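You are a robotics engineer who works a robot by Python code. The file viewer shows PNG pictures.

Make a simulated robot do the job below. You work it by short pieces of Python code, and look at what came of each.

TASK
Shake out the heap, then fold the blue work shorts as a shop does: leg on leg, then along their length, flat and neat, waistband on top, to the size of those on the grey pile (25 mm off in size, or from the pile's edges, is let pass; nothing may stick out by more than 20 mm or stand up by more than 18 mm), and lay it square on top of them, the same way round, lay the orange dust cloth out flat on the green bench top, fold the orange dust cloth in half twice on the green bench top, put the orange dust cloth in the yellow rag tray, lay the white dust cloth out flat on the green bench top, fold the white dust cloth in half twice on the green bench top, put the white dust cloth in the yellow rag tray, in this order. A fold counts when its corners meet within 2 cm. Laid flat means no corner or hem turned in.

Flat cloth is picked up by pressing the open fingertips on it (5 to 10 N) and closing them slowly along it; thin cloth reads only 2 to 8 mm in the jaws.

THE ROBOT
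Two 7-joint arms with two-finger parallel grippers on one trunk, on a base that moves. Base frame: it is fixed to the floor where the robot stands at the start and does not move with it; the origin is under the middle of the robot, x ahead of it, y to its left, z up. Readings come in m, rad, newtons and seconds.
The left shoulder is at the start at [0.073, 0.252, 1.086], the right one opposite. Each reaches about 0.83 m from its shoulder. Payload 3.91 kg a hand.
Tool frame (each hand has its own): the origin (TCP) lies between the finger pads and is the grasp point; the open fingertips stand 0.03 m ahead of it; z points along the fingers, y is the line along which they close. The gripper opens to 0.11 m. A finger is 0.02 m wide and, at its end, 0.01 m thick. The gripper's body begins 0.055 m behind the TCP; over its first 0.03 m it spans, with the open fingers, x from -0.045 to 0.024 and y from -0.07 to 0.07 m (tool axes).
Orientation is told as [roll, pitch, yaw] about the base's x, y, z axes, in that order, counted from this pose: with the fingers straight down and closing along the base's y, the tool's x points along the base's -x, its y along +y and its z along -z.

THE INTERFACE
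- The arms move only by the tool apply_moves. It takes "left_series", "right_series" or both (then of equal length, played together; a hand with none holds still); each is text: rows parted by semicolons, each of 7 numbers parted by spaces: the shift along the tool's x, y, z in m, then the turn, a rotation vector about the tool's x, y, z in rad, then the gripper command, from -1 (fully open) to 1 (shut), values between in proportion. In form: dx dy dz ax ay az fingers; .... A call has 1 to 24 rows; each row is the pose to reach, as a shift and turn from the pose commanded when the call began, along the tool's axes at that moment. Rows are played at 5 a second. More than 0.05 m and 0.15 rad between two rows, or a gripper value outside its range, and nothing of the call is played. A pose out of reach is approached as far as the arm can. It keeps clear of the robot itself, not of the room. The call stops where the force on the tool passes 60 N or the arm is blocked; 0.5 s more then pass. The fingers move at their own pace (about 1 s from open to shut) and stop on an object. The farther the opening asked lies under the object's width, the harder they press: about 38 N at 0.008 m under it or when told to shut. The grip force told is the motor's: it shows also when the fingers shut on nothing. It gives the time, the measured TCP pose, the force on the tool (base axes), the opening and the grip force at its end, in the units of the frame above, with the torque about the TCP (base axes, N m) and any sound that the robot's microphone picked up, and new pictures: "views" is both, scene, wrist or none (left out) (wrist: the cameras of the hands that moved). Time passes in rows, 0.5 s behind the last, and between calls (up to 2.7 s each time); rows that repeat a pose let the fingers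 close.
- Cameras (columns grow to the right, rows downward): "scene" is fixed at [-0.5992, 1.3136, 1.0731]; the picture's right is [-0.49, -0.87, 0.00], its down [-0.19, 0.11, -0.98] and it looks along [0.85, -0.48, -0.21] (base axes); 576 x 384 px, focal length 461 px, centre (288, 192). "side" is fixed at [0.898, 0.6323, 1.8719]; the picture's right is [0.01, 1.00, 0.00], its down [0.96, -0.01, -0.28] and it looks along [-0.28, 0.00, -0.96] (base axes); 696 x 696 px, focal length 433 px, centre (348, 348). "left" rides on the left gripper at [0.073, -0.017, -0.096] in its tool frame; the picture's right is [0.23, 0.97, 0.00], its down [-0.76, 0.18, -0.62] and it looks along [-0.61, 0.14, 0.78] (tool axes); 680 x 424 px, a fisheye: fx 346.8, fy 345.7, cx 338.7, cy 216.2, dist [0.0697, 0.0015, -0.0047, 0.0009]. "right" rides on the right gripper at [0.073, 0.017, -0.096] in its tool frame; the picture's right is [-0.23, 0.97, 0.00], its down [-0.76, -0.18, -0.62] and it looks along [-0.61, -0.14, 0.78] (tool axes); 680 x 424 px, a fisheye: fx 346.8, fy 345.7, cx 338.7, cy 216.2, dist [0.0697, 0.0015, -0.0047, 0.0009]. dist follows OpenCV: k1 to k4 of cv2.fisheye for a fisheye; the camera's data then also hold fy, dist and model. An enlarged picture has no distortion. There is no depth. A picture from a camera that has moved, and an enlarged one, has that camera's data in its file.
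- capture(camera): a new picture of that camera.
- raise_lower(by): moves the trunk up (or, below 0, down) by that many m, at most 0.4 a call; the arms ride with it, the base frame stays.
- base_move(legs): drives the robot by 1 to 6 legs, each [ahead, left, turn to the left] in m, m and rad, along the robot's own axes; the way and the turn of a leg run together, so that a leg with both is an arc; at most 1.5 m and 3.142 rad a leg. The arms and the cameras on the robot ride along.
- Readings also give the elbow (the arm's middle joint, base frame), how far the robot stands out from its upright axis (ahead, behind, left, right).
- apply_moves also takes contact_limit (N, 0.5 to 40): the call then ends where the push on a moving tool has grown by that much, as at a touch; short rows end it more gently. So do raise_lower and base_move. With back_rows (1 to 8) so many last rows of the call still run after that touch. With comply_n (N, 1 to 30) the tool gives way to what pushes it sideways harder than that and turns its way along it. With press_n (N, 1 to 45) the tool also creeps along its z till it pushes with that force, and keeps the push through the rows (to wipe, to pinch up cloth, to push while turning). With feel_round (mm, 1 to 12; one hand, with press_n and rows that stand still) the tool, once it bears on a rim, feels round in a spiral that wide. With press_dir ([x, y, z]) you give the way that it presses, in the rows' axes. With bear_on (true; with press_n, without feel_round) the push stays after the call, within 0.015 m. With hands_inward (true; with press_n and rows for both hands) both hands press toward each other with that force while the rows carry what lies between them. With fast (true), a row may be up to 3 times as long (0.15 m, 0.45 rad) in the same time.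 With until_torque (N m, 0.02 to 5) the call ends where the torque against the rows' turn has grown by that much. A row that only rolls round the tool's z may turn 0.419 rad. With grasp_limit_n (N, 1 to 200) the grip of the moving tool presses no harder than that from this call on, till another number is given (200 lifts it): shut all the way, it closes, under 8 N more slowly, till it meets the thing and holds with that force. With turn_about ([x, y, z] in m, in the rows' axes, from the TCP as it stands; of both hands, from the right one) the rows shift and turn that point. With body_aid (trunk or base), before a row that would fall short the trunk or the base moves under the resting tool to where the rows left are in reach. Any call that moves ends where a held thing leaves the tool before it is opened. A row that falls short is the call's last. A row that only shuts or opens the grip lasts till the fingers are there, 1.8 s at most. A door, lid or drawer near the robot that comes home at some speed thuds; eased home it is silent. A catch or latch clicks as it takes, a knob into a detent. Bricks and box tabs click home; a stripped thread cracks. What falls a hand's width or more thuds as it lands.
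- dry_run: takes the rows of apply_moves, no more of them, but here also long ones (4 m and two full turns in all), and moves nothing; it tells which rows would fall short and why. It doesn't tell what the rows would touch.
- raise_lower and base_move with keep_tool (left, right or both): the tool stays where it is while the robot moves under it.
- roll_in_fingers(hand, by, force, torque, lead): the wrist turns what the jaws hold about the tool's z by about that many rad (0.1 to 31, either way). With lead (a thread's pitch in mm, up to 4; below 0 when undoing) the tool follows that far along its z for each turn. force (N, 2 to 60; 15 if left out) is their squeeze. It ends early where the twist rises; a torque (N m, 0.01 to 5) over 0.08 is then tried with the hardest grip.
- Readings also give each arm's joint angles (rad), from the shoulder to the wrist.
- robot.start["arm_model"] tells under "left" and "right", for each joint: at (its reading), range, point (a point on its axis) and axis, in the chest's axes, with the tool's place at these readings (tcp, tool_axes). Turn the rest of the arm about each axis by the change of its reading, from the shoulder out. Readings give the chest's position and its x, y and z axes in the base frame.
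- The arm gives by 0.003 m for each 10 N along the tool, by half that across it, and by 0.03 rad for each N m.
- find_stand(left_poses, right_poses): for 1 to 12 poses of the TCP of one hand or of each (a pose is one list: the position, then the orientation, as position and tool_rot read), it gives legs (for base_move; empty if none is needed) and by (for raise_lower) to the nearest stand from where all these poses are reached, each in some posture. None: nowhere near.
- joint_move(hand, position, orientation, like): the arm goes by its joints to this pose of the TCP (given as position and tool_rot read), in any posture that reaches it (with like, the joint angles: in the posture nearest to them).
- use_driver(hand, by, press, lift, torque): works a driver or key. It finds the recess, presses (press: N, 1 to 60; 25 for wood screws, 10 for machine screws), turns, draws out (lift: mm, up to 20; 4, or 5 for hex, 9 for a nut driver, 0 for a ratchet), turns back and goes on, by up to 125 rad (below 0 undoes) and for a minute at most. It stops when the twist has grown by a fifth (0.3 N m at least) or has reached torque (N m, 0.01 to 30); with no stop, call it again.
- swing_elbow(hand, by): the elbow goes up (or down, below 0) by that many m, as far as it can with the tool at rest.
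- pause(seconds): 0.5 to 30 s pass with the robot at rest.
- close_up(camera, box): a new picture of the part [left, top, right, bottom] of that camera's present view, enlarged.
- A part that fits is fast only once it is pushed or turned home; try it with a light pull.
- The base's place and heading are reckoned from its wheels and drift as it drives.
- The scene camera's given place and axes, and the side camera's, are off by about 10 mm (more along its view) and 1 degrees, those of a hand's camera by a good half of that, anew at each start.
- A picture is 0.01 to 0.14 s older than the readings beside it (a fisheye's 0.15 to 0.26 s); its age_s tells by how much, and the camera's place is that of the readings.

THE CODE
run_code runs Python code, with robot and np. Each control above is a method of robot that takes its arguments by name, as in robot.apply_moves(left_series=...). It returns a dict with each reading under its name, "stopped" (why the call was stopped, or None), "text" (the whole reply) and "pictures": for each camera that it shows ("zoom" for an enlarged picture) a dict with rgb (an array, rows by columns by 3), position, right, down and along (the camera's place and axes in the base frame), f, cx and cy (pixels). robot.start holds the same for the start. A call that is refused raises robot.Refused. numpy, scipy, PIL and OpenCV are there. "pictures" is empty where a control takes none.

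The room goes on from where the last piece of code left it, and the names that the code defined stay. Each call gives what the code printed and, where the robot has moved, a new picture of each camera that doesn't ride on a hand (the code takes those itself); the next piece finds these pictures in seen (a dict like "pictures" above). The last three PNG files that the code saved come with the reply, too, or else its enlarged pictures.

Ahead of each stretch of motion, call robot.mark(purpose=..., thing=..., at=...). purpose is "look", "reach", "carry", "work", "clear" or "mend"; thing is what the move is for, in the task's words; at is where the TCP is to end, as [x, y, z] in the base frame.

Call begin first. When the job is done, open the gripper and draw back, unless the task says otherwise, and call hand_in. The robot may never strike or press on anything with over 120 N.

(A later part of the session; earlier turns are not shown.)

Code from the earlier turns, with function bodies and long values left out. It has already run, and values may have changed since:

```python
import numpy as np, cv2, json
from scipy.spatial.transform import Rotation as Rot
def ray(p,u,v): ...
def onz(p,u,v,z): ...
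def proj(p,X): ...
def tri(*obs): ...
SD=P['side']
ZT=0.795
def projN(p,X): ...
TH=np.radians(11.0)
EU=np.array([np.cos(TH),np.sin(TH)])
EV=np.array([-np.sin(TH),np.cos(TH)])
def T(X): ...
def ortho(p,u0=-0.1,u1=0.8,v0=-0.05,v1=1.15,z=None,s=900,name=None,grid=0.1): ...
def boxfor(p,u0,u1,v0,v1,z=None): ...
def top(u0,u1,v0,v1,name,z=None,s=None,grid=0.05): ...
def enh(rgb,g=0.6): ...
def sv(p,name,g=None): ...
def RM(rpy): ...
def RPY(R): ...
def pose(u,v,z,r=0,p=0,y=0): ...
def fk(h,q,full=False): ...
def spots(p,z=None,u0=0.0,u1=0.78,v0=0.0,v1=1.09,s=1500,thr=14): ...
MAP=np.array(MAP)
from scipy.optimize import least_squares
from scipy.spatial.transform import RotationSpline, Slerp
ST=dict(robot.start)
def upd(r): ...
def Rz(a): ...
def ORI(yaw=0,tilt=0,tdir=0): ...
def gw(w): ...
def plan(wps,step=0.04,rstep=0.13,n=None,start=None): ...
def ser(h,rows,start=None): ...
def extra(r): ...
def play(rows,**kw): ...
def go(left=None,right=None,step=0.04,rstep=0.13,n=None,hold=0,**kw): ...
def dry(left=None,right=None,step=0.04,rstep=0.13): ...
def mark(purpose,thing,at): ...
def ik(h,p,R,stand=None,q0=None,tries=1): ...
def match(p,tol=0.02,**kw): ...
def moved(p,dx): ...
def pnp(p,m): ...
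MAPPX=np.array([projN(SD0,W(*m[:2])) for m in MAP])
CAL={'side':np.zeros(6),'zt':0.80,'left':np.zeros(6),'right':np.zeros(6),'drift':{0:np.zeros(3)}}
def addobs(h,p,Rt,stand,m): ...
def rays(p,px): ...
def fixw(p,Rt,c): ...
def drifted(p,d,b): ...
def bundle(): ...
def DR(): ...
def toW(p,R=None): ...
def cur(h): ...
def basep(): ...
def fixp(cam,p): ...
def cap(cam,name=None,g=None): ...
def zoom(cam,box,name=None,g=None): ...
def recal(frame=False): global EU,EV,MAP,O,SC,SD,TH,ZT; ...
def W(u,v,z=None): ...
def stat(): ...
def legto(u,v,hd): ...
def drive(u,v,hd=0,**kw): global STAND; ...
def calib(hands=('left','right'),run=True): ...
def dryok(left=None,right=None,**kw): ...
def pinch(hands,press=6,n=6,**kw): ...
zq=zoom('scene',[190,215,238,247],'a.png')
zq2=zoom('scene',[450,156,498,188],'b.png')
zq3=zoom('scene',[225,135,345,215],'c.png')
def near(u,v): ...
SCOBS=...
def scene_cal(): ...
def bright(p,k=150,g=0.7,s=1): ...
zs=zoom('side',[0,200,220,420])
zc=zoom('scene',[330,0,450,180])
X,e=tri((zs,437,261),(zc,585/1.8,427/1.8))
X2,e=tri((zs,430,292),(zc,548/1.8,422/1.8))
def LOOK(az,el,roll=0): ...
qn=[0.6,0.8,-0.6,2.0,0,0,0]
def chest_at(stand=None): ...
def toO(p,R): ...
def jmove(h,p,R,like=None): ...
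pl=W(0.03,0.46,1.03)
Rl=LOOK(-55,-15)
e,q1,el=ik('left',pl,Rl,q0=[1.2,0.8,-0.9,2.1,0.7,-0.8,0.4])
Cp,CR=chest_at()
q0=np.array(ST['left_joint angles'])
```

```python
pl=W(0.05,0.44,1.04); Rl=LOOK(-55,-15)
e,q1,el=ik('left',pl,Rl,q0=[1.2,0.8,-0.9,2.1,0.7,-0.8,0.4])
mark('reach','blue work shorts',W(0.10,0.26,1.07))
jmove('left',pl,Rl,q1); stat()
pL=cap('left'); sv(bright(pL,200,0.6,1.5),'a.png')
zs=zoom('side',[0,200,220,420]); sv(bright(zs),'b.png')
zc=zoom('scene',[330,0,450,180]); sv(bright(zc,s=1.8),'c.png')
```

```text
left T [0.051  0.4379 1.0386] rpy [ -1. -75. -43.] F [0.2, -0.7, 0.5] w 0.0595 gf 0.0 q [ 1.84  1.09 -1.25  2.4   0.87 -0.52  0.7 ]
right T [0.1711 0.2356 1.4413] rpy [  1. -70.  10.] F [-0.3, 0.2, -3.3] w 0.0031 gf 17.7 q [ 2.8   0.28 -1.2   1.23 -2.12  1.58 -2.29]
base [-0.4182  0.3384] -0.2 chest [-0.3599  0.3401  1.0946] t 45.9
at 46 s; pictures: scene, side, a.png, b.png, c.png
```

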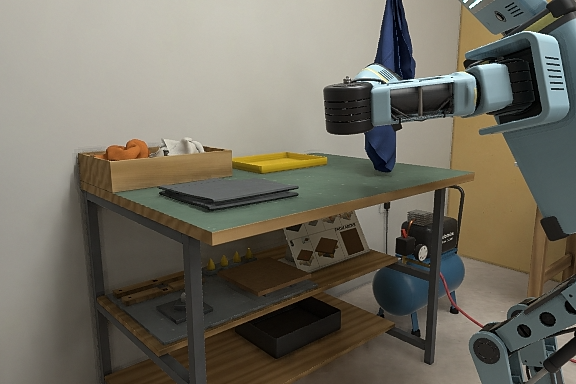

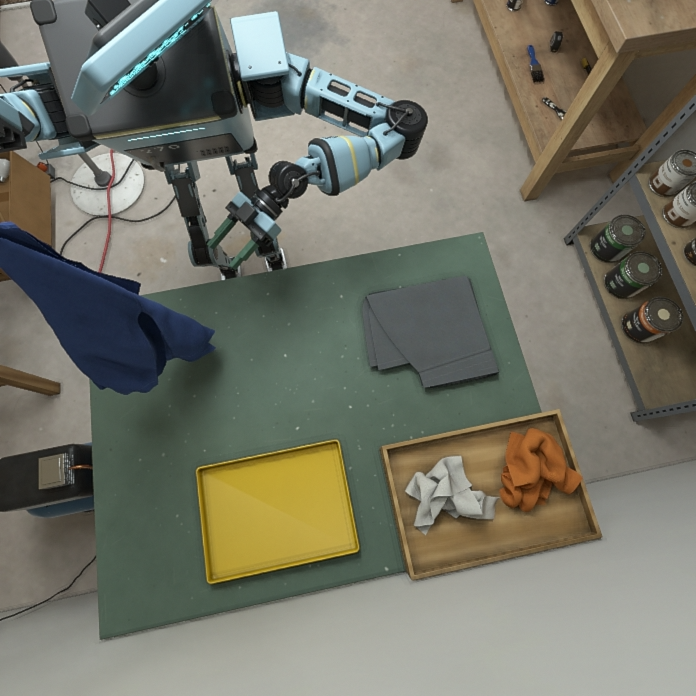

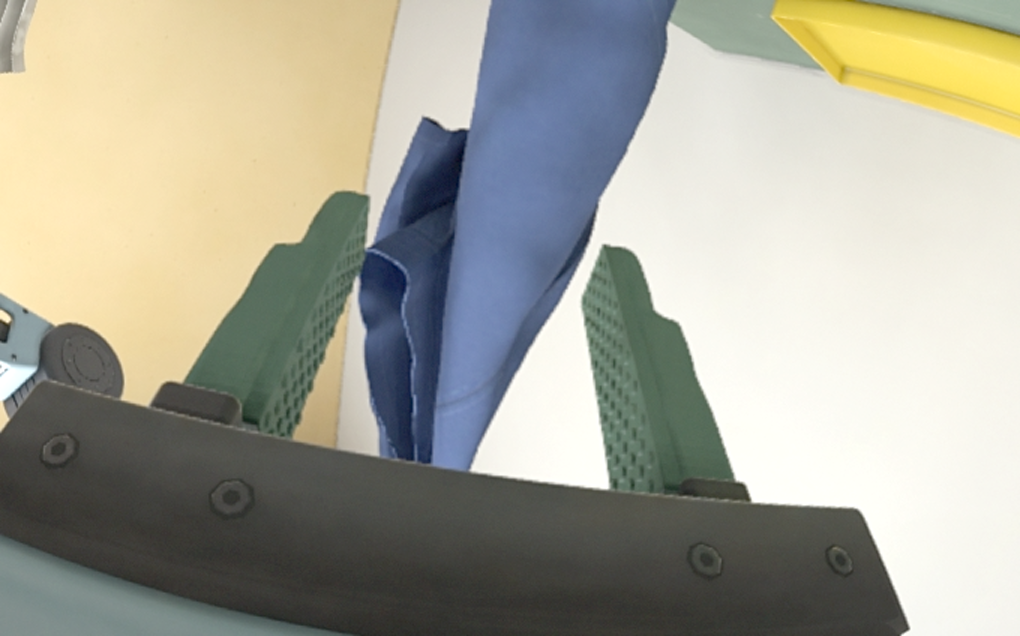

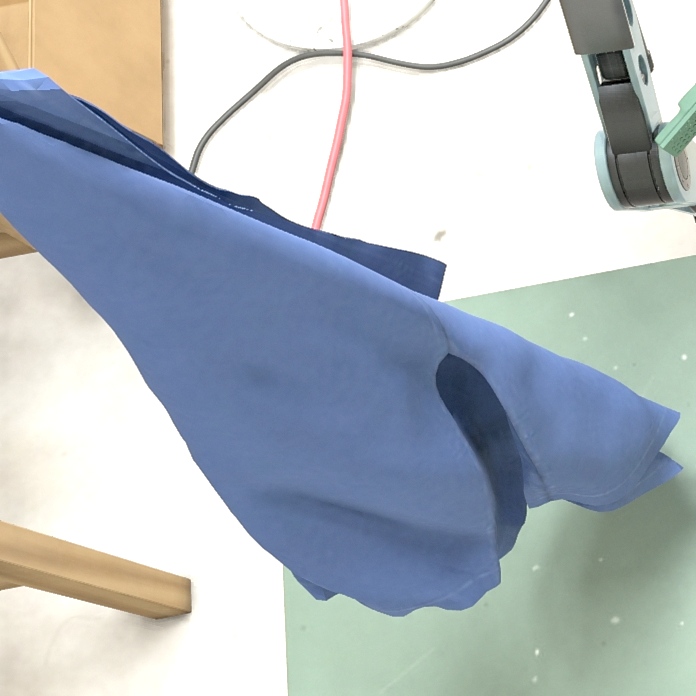

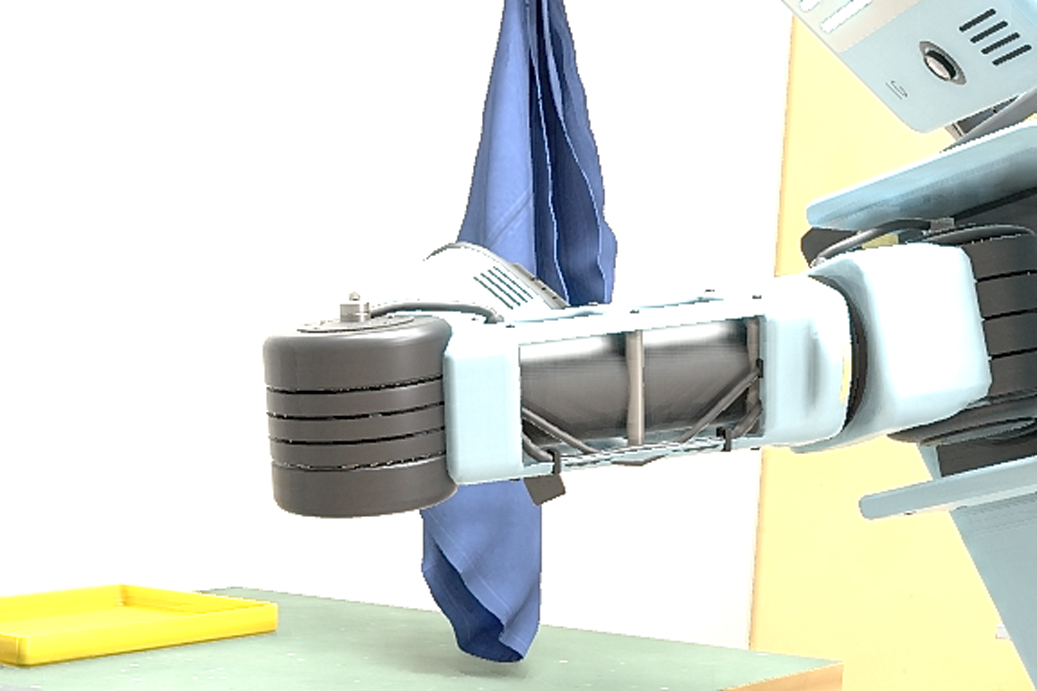

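```python
zl=zoom('left',[200,60,380,310]); zs=zoom('side',[60,240,180,360]); 
sv(bright(zl,170,0.55),'a.png'); sv(bright(zs,120,0.6),'b.png')
X,e=tri((pL,370/1.5,250/1.5),(SD,0+446*220/696,200+264*220/696)); print(T(X),e)
X2,e=tri((pL,425/1.5,118/1.5),(zc,585/1.8,427/1.8)); print(T(X2),e)
```

```text
[0.114  0.2643 1.0853] [0.003000281467287734, 0.0030002814672877584]
[0.2213 0.1025 1.0155] [0.0021865759213316204, 0.002186575921331201]
at 46 s; pictures: a.png, b.png
```

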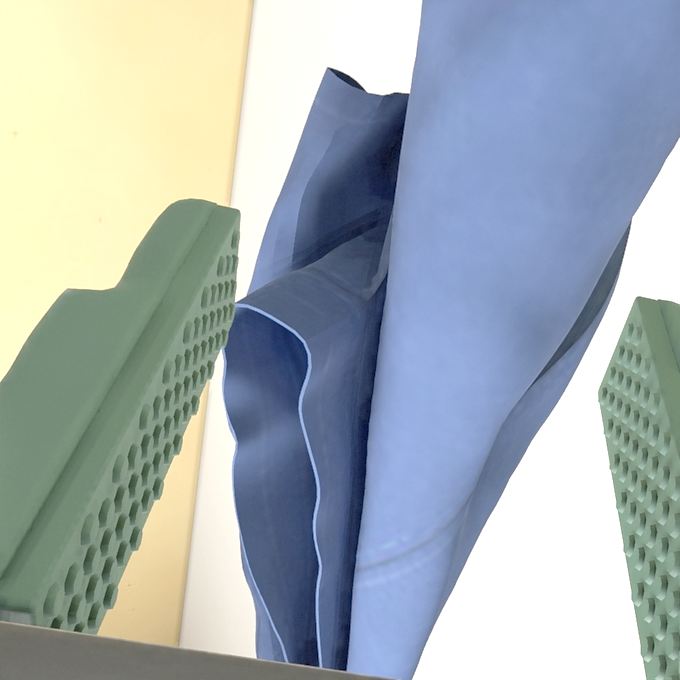

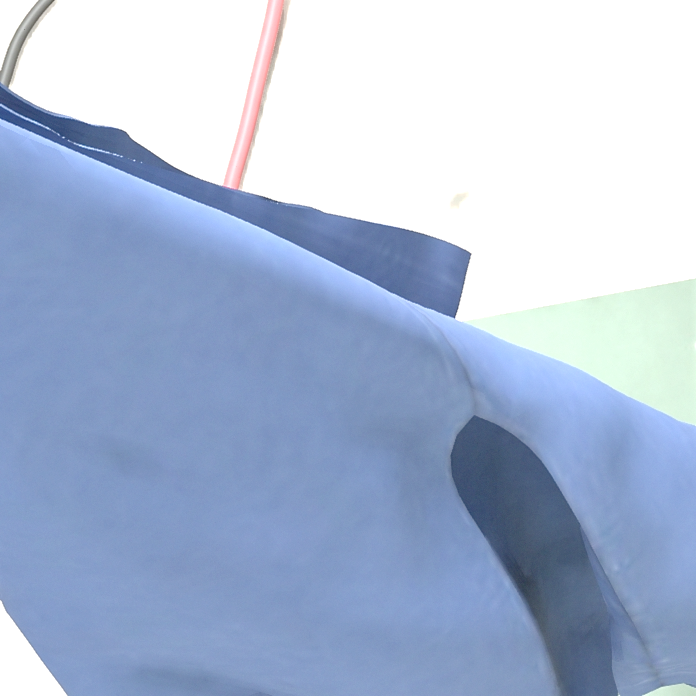

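```python
def linedir(p,a,b,q,c,d):
    n1=np.cross(ray(p,*a)[1],ray(p,*b)[1]); n2=np.cross(ray(q,*c)[1],ray(q,*d)[1]); v=np.cross(n1,n2); v/=np.linalg.norm(v)
    return v
def azel(v): return np.degrees(np.arctan2(v[:2]@EV,v[:2]@EU)).round(0),np.degrees(np.arcsin(v[2]/np.linalg.norm(v))).round(0)
X,e=tri((zl,240,303),(zs,470,253)); print(T(X),e)
v=linedir(zl,(240,303),(350,240),zs,(470,253),(455,315)); print(azel(v),azel(-v))
for a in[(308,355),(300,410),(318,490),(225,360),(236,440)]:
    o,d=ray(zl,*a); t=((X-o)@d); print(a,T(o+d*t))
```

```text
[0.1138 0.2641 1.0848] [0.0032863176585646915, 0.0032863176585647812]
(np.float64(-26.0), np.float64(-15.0)) (np.float64(154.0), np.float64(15.0))
(308, 355) [0.1303 0.28   1.0993]
(300, 410) [0.126  0.2875 1.1164]
(318, 490) [0.1264 0.3066 1.1375]
(225, 360) [0.1056 0.2689 1.1049]
(236, 440) [0.1058 0.2838 1.1278]
at 46 s; pictures: none, as the robot has not moved
```

```python
Rg=LOOK(-35,8); C=W(0.118,0.270,1.098)
pre=C-0.065*Rg[:,2]
wp=[(pre,Rg,gw(0.065))]
ok,t=dryok(left=wp+[(C,)]); print(t)
if ok:
    go(left=wp); stat(); print('elbow',T(toW(ST['left_elbow'])))
    pL=cap('left'); im=bright(pL,200,0.6).copy()
    for sgn in(-1,1):
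        for dx in(-.01,.01): cv2.circle(im,tuple(int(x) for x in projN(pL,C+0.025*Rg[:,2]+sgn*0.0325*Rg[:,1]+dx*Rg[:,0])),3,(255,0,0),1)
    cv2.circle(im,tuple(int(x) for x in projN(pL,C)),3,(0,255,0),1)
    sv(cv2.resize(im,None,fx=1.5,fy=1.5,interpolation=cv2.INTER_CUBIC),'a.png')
    zs=zoom('side',[80,220,200,340]); sv(bright(zs,120,0.6),'b.png')
```

```text
every row is in reach
>> left joints allow a turn about the tool's z of: [5.585, -2.269]
left T [0.0643 0.3099 1.0908] rpy [-180.  -82.  157.] F [0.4, -0.8, -0.5] w 0.0645 gf 0.0 q [ 1.57  0.39 -1.14  2.34 -0.2  -1.15  1.11]
right T [0.1708 0.2361 1.4424] rpy [  1. -70.  10.] F [0.2, 0.2, -2.2] w 0.0031 gf 18.7 q [ 2.8   0.28 -1.2   1.22 -2.12  1.58 -2.29]
base [-0.4182  0.3384] -0.2 chest [-0.3589  0.3396  1.0941] t 47.9
elbow [-0.0645  0.6933  0.9288]
at 49 s; pictures: scene, side, a.png, b.png
```

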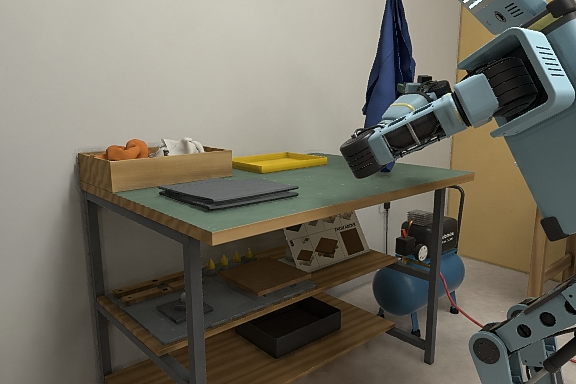

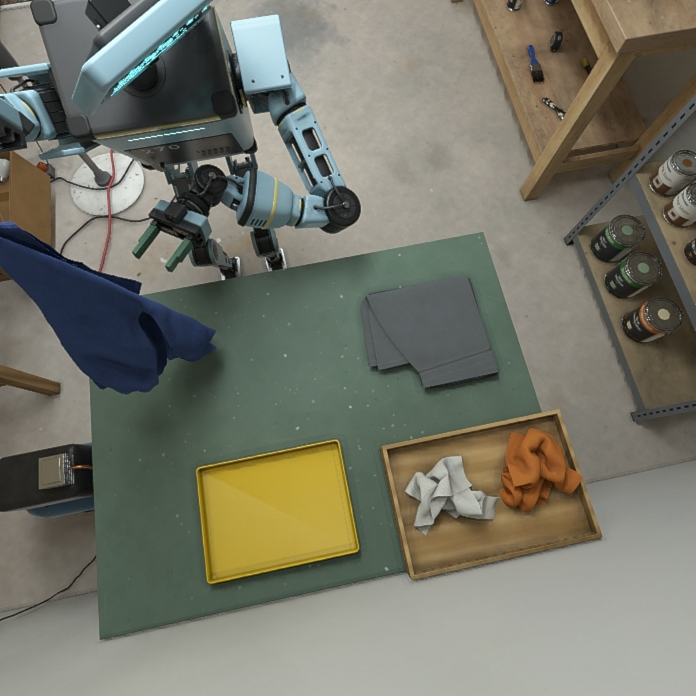

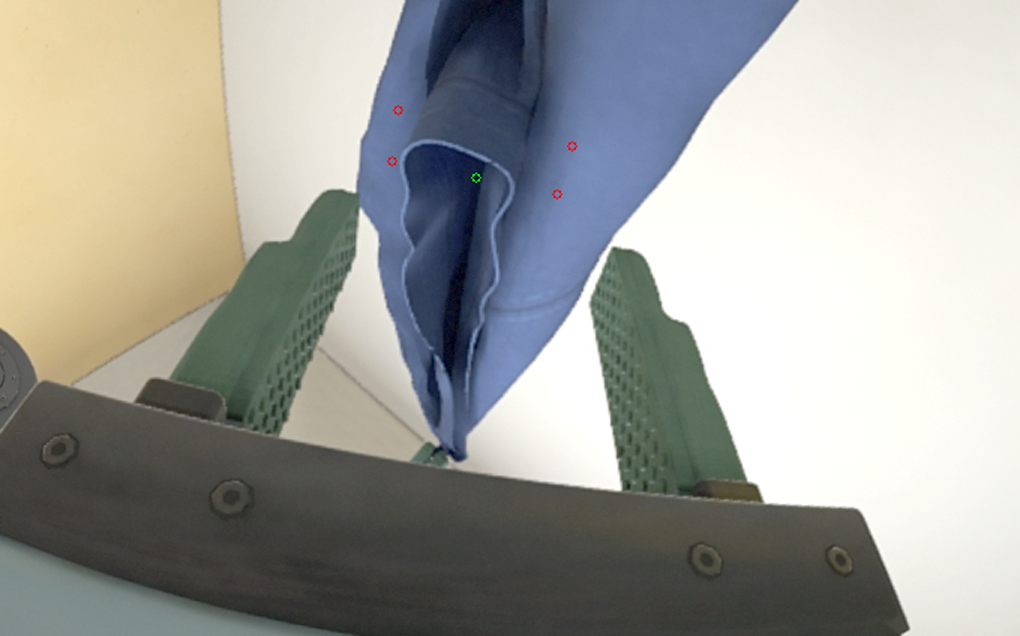

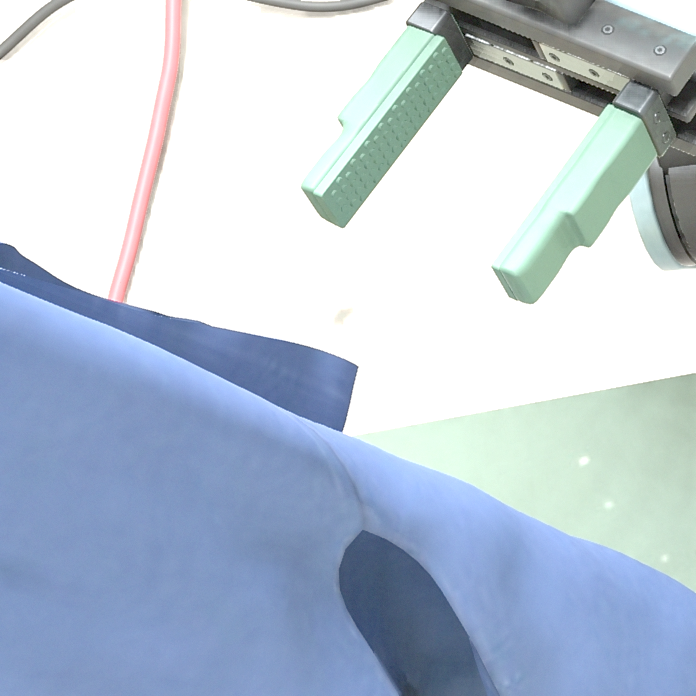

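```python
p,R=cur('left')
print([projN(zs,p+0.03*R[:,2]+s*(0.0645/2+0.005)*R[:,1]) for s in(-1,1)])
g=C-0.006*Rg[:,1]-0.002*Rg[:,2]
mark('reach','blue work shorts',g)
rows=plan({'left':[(g,Rg,gw(0.065))]},step=0.025); rows['left']+=[(g,Rg,x) for x in(0.3,0.7,1,1,1)]
play(rows); stat()
pL=cap('left'); sv(bright(pL,200,0.6,1.5),'a.png')
```

```text
[array([320.1397, 227.6624]), array([509.5288, 304.6807])]
>> left joints allow a turn about the tool's z of: [5.76, -2.094]
left T [0.114  0.2649 1.0982] rpy [180. -82. 157.] F [0.5, -0.2, 0.3] w 0.0031 gf 37.1 q [ 1.62  0.27 -1.14  2.09 -0.18 -1.03  1.12]
right T [0.1707 0.2356 1.4424] rpy [  1. -70.  10.] F [0.0, 0.8, -2.2] w 0.0031 gf 18.7 q [ 2.8   0.28 -1.2   1.23 -2.12  1.58 -2.29]
base [-0.4182  0.3384] -0.2 chest [-0.3605  0.3403  1.0941] t 52.2
at 52 s; pictures: scene, side, a.png
```

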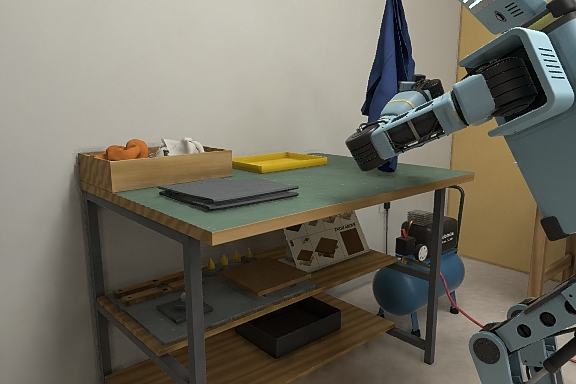

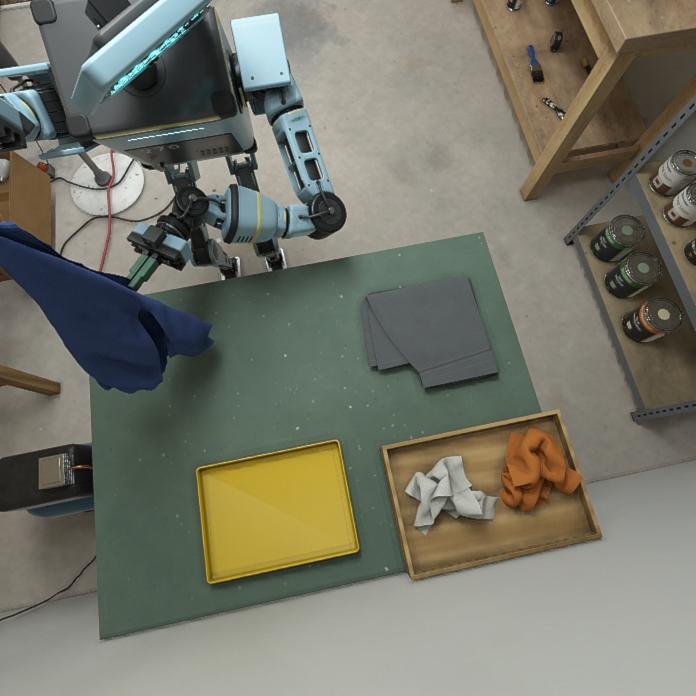

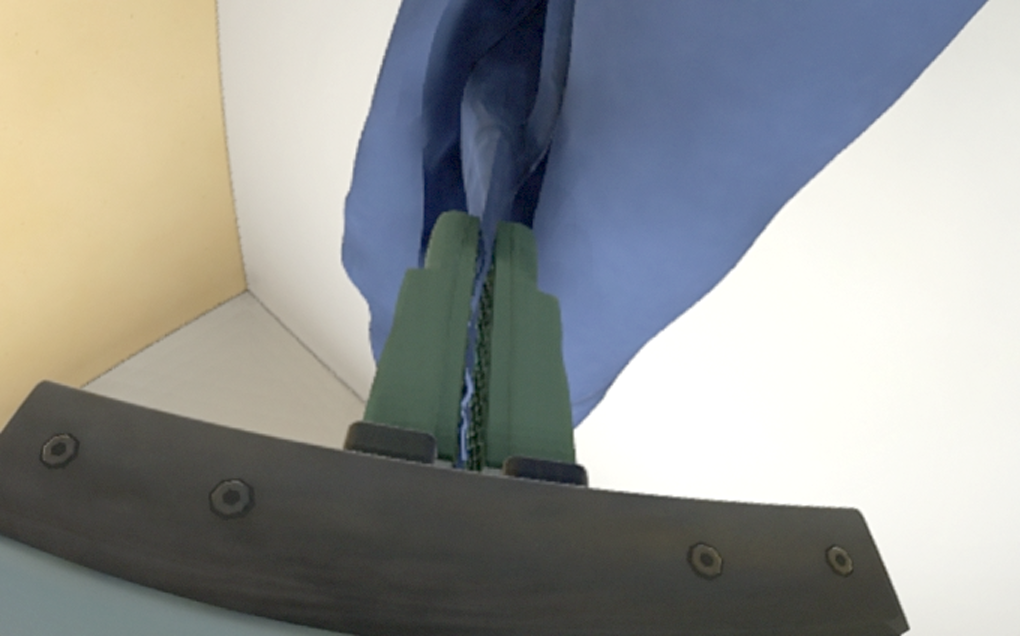

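```python
def tcp(pinch,R,d=0.022): return np.array(pinch)-d*R[:,2]
def mid(Ra,Rb,a=0.5): return Slerp([0,1],Rot.from_matrix([Ra,Rb]))(a).as_matrix()
def lean(R,tilt,tdir):
    a=np.radians(tdir)+TH; return Rot.from_rotvec(np.array([np.sin(a),-np.cos(a),0])*np.radians(tilt)).as_matrix()@R
def ikpath(h,rows,stand=None,q0=None,pr=True):
    q=ST[h+'_joint angles'] if q0 is None else q0; worst=0
    for i,(p,R,g) in enumerate(rows):
        e,q,el=ik(h,p,R,stand,q); worst=max(worst,e)
        if pr and (i%3==2 or i==len(rows)-1 or e>0.003): print(h,i,e,q,el)
    return worst,q
RL2=lean(ORI(-90,30,-90),20,0); RR2=lean(ORI(-90,45,90),20,0)
print(np.degrees(Rot.from_matrix(cur('right')[1].T@RR2).as_rotvec()),np.degrees(Rot.from_matrix(cur('left')[1].T@RL2).as_rotvec()))
RL1=mid(cur('left')[1],RL2); RR1=mid(cur('right')[1],RR2)
wl=[(tcp(W(0.10,0.44,1.11),RL1),RL1),(tcp(W(0.04,0.513,1.12),RL2),RL2)]
wr=[(tcp(W(0.13,0.17,1.30),RR1),RR1),(tcp(W(0.04,0.167,1.12),RR2),RR2)]
rows=plan({'left':wl,'right':wr})
print([round(np.linalg.norm((a[0]+.022*a[1][:,2])-(b[0]+.022*b[1][:,2])),3) for a,b in zip(rows['left'],rows['right'])])
print(dryok(left=wl,right=wr))
ikpath('left',rows['left']);ikpath('right',rows['right'])
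```

```text
[ 4.7375 72.896  98.5348] [42.3088 52.5712 41.8945]
[np.float64(0.329), np.float64(0.323), np.float64(0.32), np.float64(0.32), np.float64(0.322), np.float64(0.325), np.float64(0.329), np.float64(0.331), np.float64(0.332), np.float64(0.333), np.float64(0.335), np.float64(0.337), np.float64(0.34), np.float64(0.342), np.float64(0.344), np.float64(0.346), np.float64(0.346)]
(True, 'every row is in reach')
left 2 0.0 [ 1.8   0.63 -1.14  2.25  0.29 -0.89  0.96] [-0.0672  0.7652  1.0085]
left 5 0.0 [ 2.03  0.92 -1.23  2.27  0.83 -0.7   0.62] [-0.1176  0.8388  1.0748]
left 8 0.0 [ 2.18  1.04 -1.26  2.22  1.4  -0.74  0.09] [-0.1516  0.8653  1.1057]
left 11 0.0 [ 2.25  1.07 -1.22  2.15  1.72 -0.97 -0.25] [-0.1626  0.8713  1.1198]
left 14 0.0 [ 2.33  1.05 -1.21  2.09  1.88 -1.23 -0.44] [-0.1608  0.8675  1.136 ]
left 16 0.0 [ 2.39  1.01 -1.21  2.05  1.94 -1.4  -0.5 ] [-0.1535  0.8595  1.1497]
right 2 0.0 [ 2.75  0.34 -1.12  1.26 -1.98  1.74 -2.03] [-0.0933  0.001   1.2872]
right 5 0.0 [ 2.66  0.43 -1.03  1.35 -1.82  1.86 -1.72] [-0.0855 -0.0284  1.2611]
right 8 0.0 [ 2.53  0.54 -0.93  1.48 -1.64  1.89 -1.38] [-0.0794 -0.062   1.2225]
right 11 0.0 [ 2.35  0.68 -0.84  1.66 -1.45  1.82 -1.02] [-0.0827 -0.1026  1.1682]
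right 14 0.0 [ 2.11  0.86 -0.75  1.89 -1.29  1.61 -0.73] [-0.1101 -0.1497  1.1052]
right 16 0.0 [ 1.9   0.99 -0.7   2.05 -1.21  1.4  -0.59] [-0.1457 -0.1802  1.0653]
at 52 s; pictures: scene, side
```

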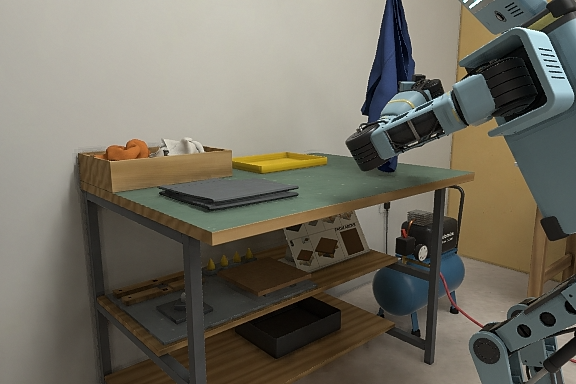

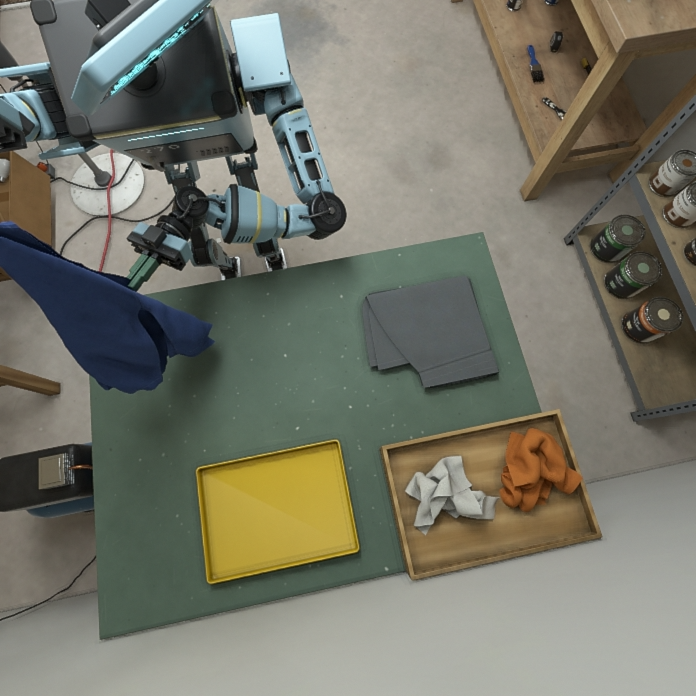

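```python
print(T(onz(SD,107,185,0.02)))
mark('work','blue work shorts',W(-0.13,0.513,1.12))
drive(-0.59,0.34,0)
wl=[(tcp(W(-0.07,0.44,1.11),RL1),RL1),(tcp(W(-0.13,0.513,1.12),RL2),RL2)]
wr=[(tcp(W(-0.04,0.17,1.30),RR1),RR1),(tcp(W(-0.13,0.167,1.12),RR2),RR2)]
ok,t=dryok(left=wl,right=wr); print(t)
if ok:
    go(left=wl,right=wr); stat()
    zs=zoom('side',[20,60,320,330]); sv(bright(zs,170),'b.png')
    zc=zoom('scene',[380,20,576,300]); sv(bright(zc,170,s=1.5),'c.png')
```

```text
[-1.0344 -0.3081  0.02  ]
every row is in reach
>> left joints allow a turn about the tool's z of: [2.443, -3.665] | right joints allow a turn about the tool's z of: [3.665, -2.443]
left T [-0.1376  0.5229  1.1356] rpy [ 23. -28. -89.] F [-0.2, -0.3, -1.0] w 0.0031 gf 37.4 q [ 2.47  1.02 -1.3   2.06  1.97 -1.35 -0.52]
right T [-0.1373  0.1493  1.1352] rpy [ 27.  41. -60.] F [-0.4, 0.7, -1.0] w 0.0031 gf 18.4 q [ 2.    1.06 -0.82  2.06 -1.15  1.33 -0.61]
base [-0.5854  0.3417] 0.2 chest [-0.5294  0.3407  1.0922] t 59.0
at 60 s; pictures: scene, side, b.png, c.png
```

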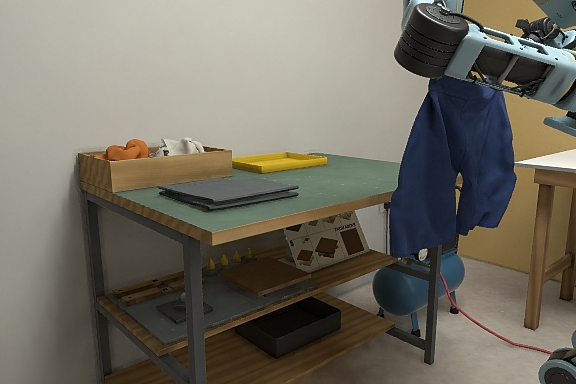

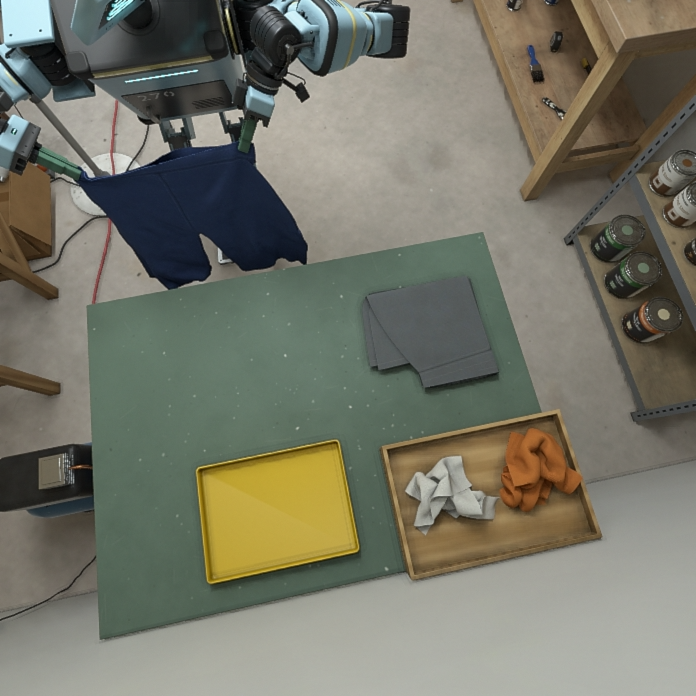

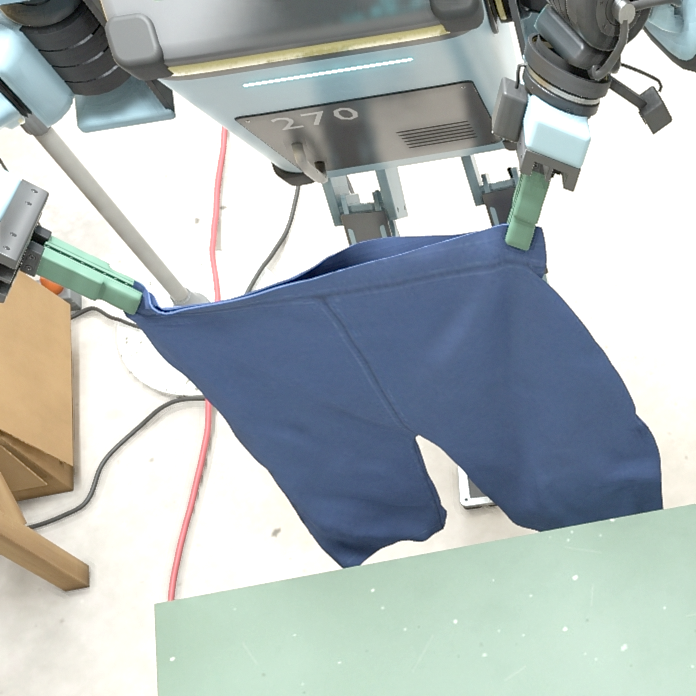

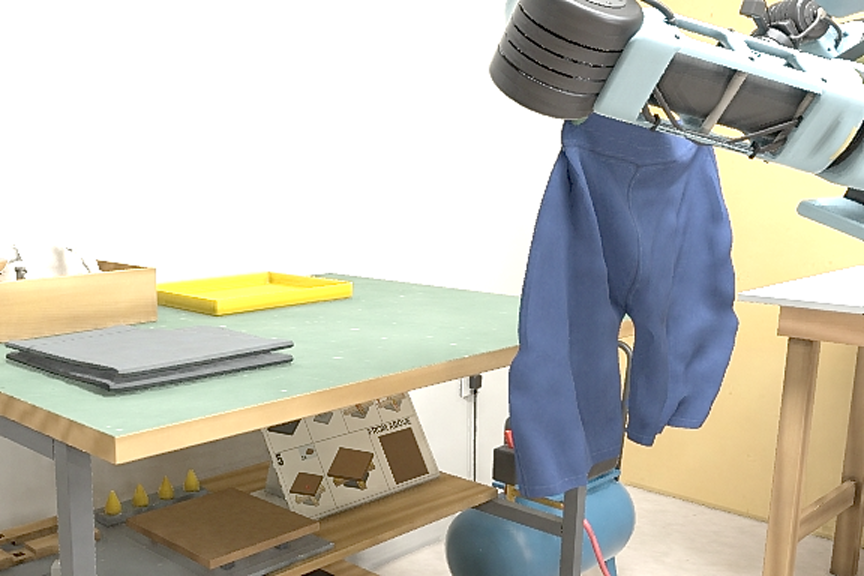

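```python
rows={}
for h in('left','right'):
    p,R=cur(h); d=lambda u,z: np.r_[u*EU,z]
    rows[h]=[(p+d(*a),R,1) for a in[(0.01,0.08),(0.01,0.08),(0,-0.02),(0,-0.02),(0.01,0.08),(0.01,0.08),(0,-0.02),(0,-0.02)]]
mark('work','blue work shorts',cur('left')[0])
play(rows,fast=True); stat()
zs=zoom('side',[20,60,320,330]); sv(bright(zs,170),'b.png')
zc=zoom('scene',[360,60,540,280]); sv(bright(zc,130,s=1.7),'c.png')
pL=cap('left'); sv(bright(pL,200,0.6,1.3),'a.png')
```

```text
>> left joints allow a turn about the tool's z of: [2.443, -3.665] | right joints allow a turn about the tool's z of: [3.665, -2.443]
left T [-0.1343  0.5245  1.1167] rpy [ 23. -28. -89.] F [-0.1, 0.3, -1.3] w 0.0031 gf 36.7 q [ 2.39  1.04 -1.28  2.09  1.92 -1.33 -0.52]
right T [-0.1366  0.1523  1.1155] rpy [ 27.  41. -60.] F [0.7, 0.5, -0.9] w 0.0031 gf 17.6 q [ 1.94  1.08 -0.82  2.1  -1.19  1.29 -0.63]
base [-0.5854  0.3417] 0.2 chest [-0.5292  0.3405  1.0961] t 63.1
at 65 s; pictures: scene, side, b.png, c.png, a.png
```

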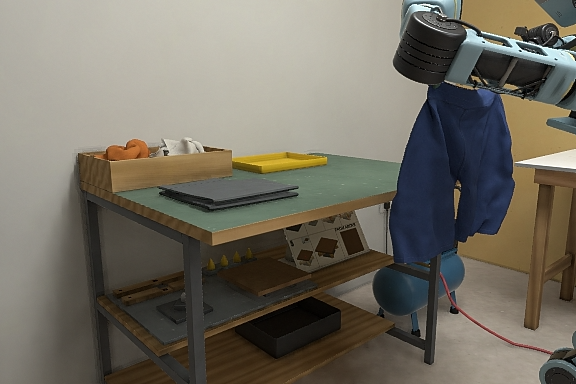

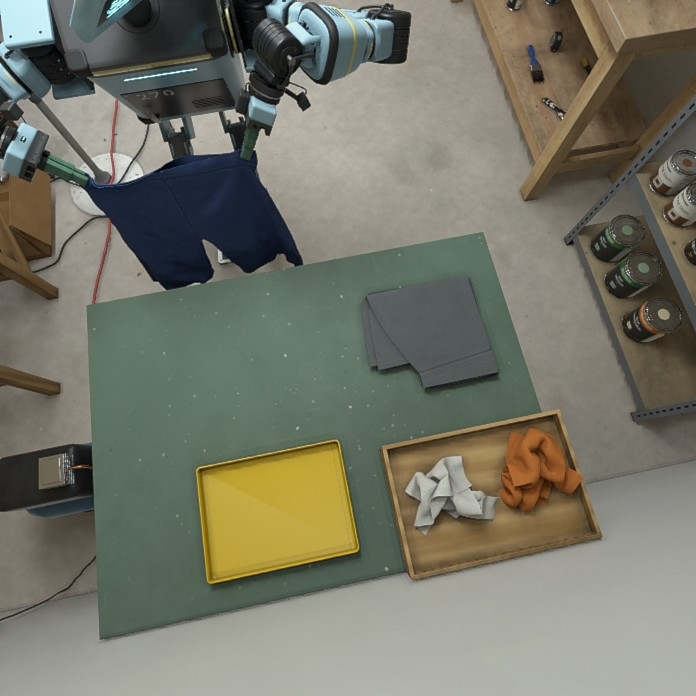

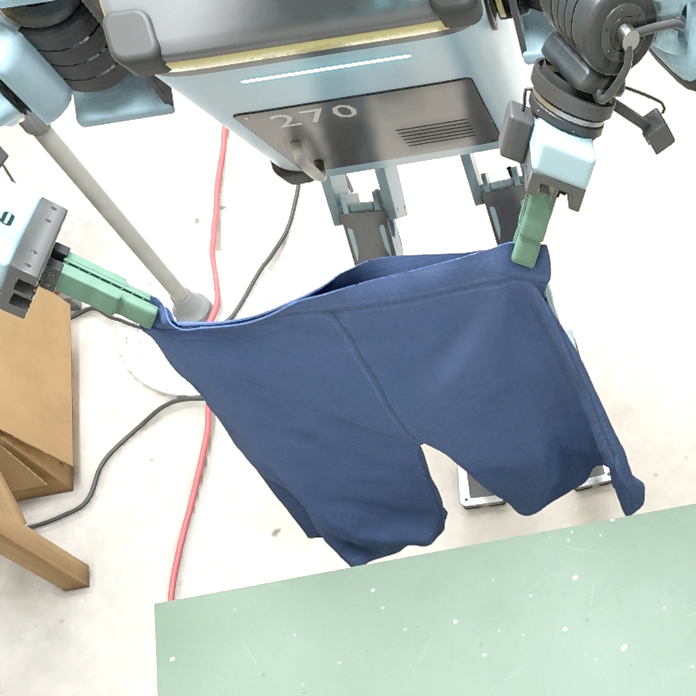

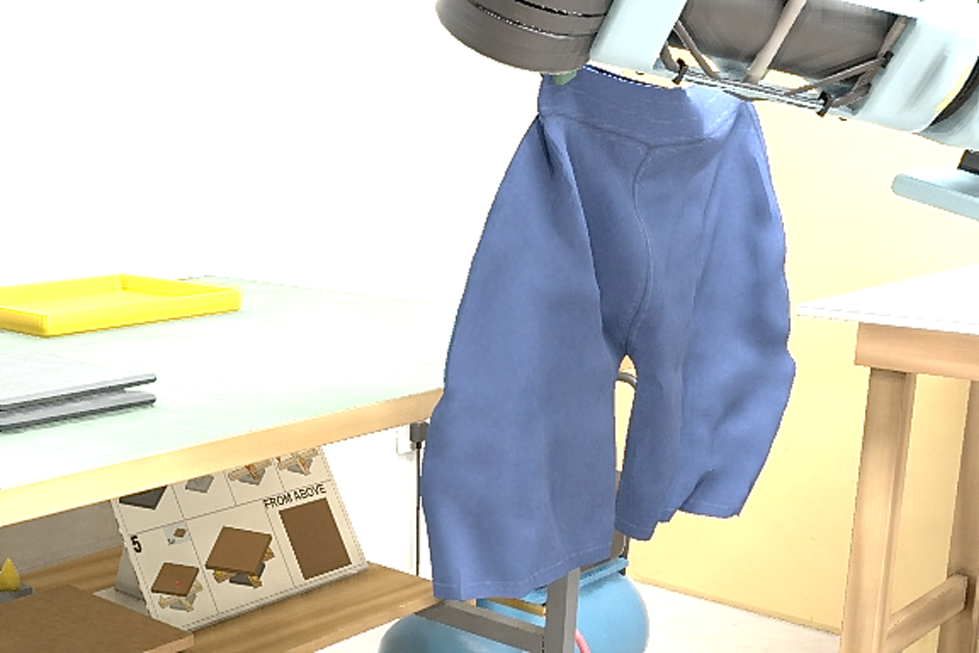

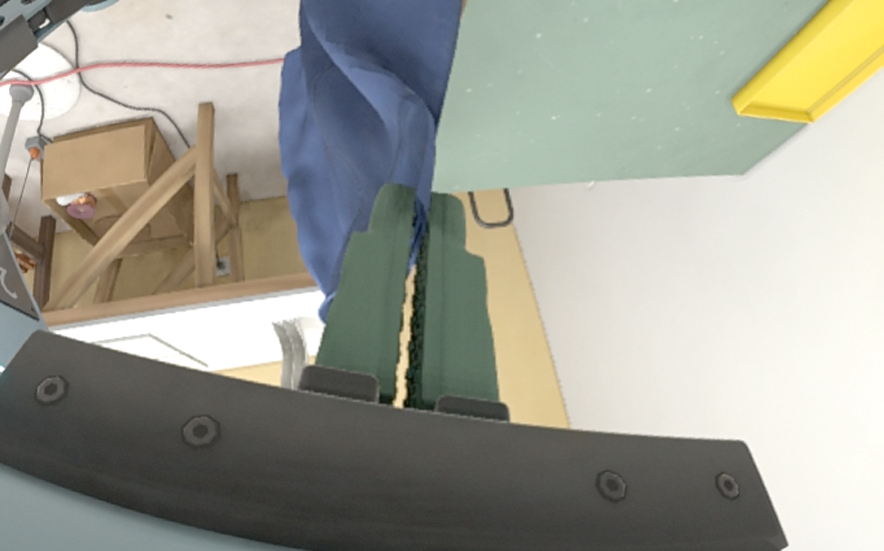

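```python
RL3=ORI(-90,15,-90); RR3=ORI(-90,45,90); VC=0.345; HW=0.174
wl=[(tcp(W(-0.08,VC+HW,0.92),mid(RL2,RL3)),mid(RL2,RL3)),(tcp(W(-0.02,VC+HW,0.86),RL3),RL3),(tcp(W(0.045,VC+HW,0.85),RL3),RL3)]
wr=[(tcp(W(-0.08,VC-HW,0.92),mid(RR2,RR3)),mid(RR2,RR3)),(tcp(W(-0.02,VC-HW,0.86),RR3),RR3),(tcp(W(0.045,VC-HW,0.85),RR3),RR3)]
ok,t=dryok(left=wl,right=wr); print(t)
if ok:
    mark('work','blue work shorts',W(0.45,VC+HW,0.835))
    go(left=wl,right=wr,step=0.03); stat()
    zs=zoom('side',[60,170,360,400]); sv(bright(zs,170),'b.png')
    zc=zoom('scene',[320,110,520,340]); sv(bright(zc,130,s=1.7),'c.png')
```

```text
every row is in reach
>> left joints allow a turn about the tool's z of: [2.094, -4.014] | right joints allow a turn about the tool's z of: [4.363, -1.745]
left T [0.0405 0.5246 0.8701] rpy [  0. -15. -78.] F [-1.5, -1.0, -0.1] w 0.0031 gf 37.7 q [ 2.05  0.56 -1.57  1.24  1.74 -1.36 -0.92]
right T [0.0428 0.1578 0.8655] rpy [  0.  45. -78.] F [-0.9, 1.3, -0.8] w 0.0031 gf 18.5 q [ 1.69  0.63 -1.07  1.17 -1.25  1.33 -1.19]
base [-0.5854  0.3416] 0.2 chest [-0.5292  0.3408  1.0973] t 71.7
at 73 s; pictures: scene, side, b.png, c.png
```

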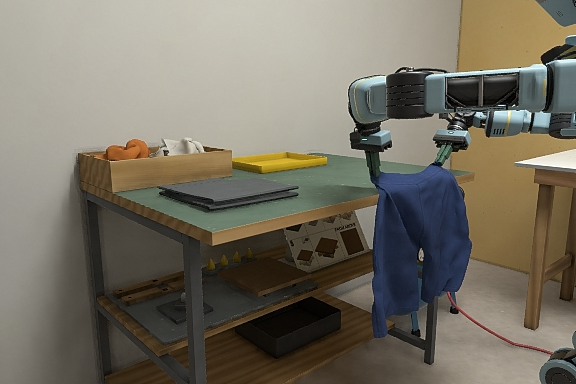

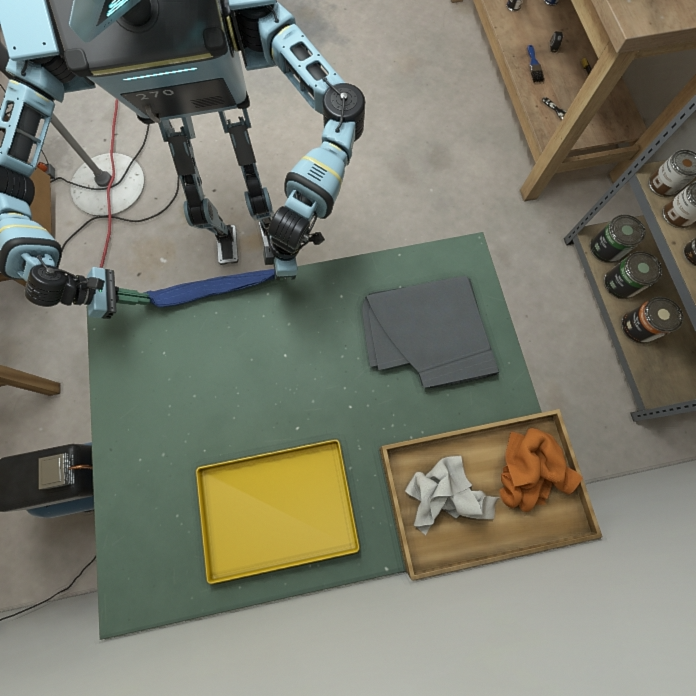

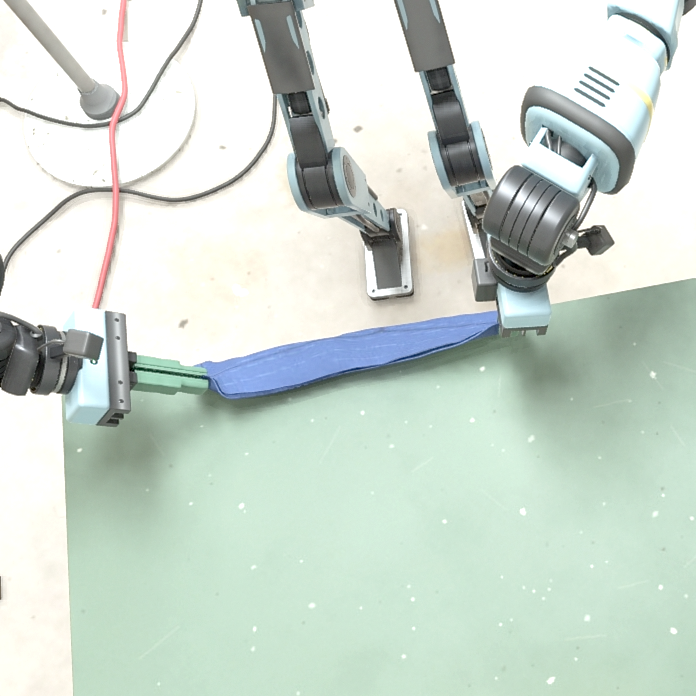

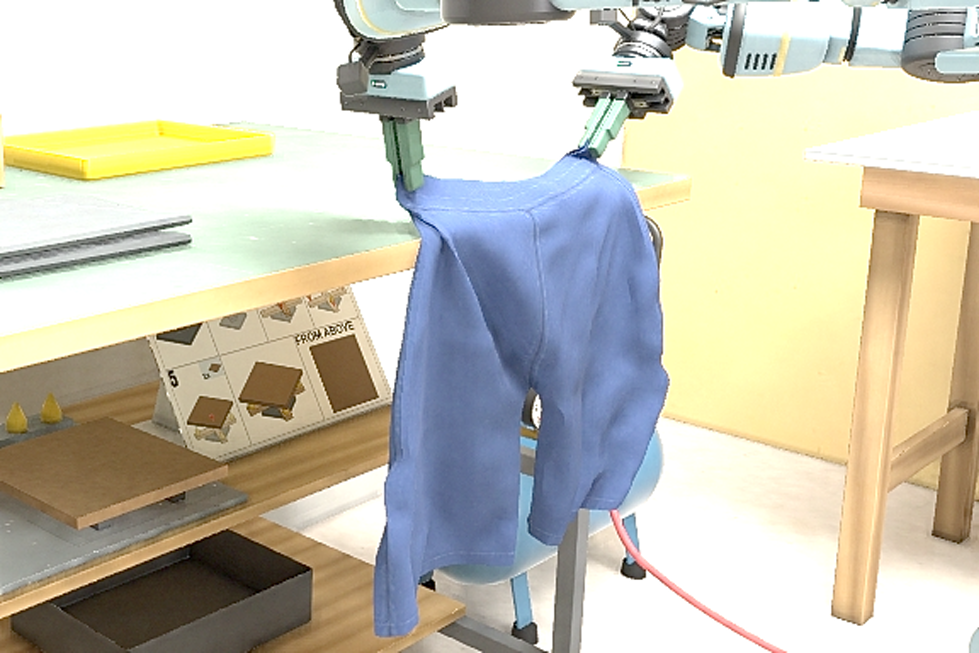

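```python
drive(-0.205,0.3416,0.0); stat(); calib()
top(-0.08,0.56,-0.03,0.73,'a.png')
zc=zoom('scene',[250,120,490,260]); sv(bright(zc,130,s=1.7),'c.png')
```

```text
left T [0.423  0.5277 0.8716] rpy [  0. -15. -78.] F [-0.2, -0.6, 0.3] w 0.0031 gf 37.0 q [ 2.05  0.56 -1.57  1.24  1.73 -1.36 -0.91]
right T [0.4252 0.16   0.865 ] rpy [  0.  45. -78.] F [0.1, 0.4, 0.2] w 0.003 gf 37.8 q [ 1.69  0.63 -1.07  1.18 -1.25  1.32 -1.19]
base [-0.2038  0.3424] 0.2 chest [-0.1484  0.3435  1.0965] t 79.2
left no match AssertionError()
right spots 5 matched 4 shift [-0.0066 -0.0085]
rms 0.37 side [-0.0035 -0.0024  0.0083 -0.0013 -0.0055  0.0051] zt 0.8029 +- 0.0008 
L [-0.0031  0.0118  0.0026  0.0087 -0.0052  0.0034] R [ 0.0013 -0.0029  0.003   0.0009 -0.0051 -0.002 ] 
drift [-0.0013  0.0013 -0.0141] +- [0.0033 0.0046 0.0057]
at 79 s; pictures: scene, side, a.png, c.png
```

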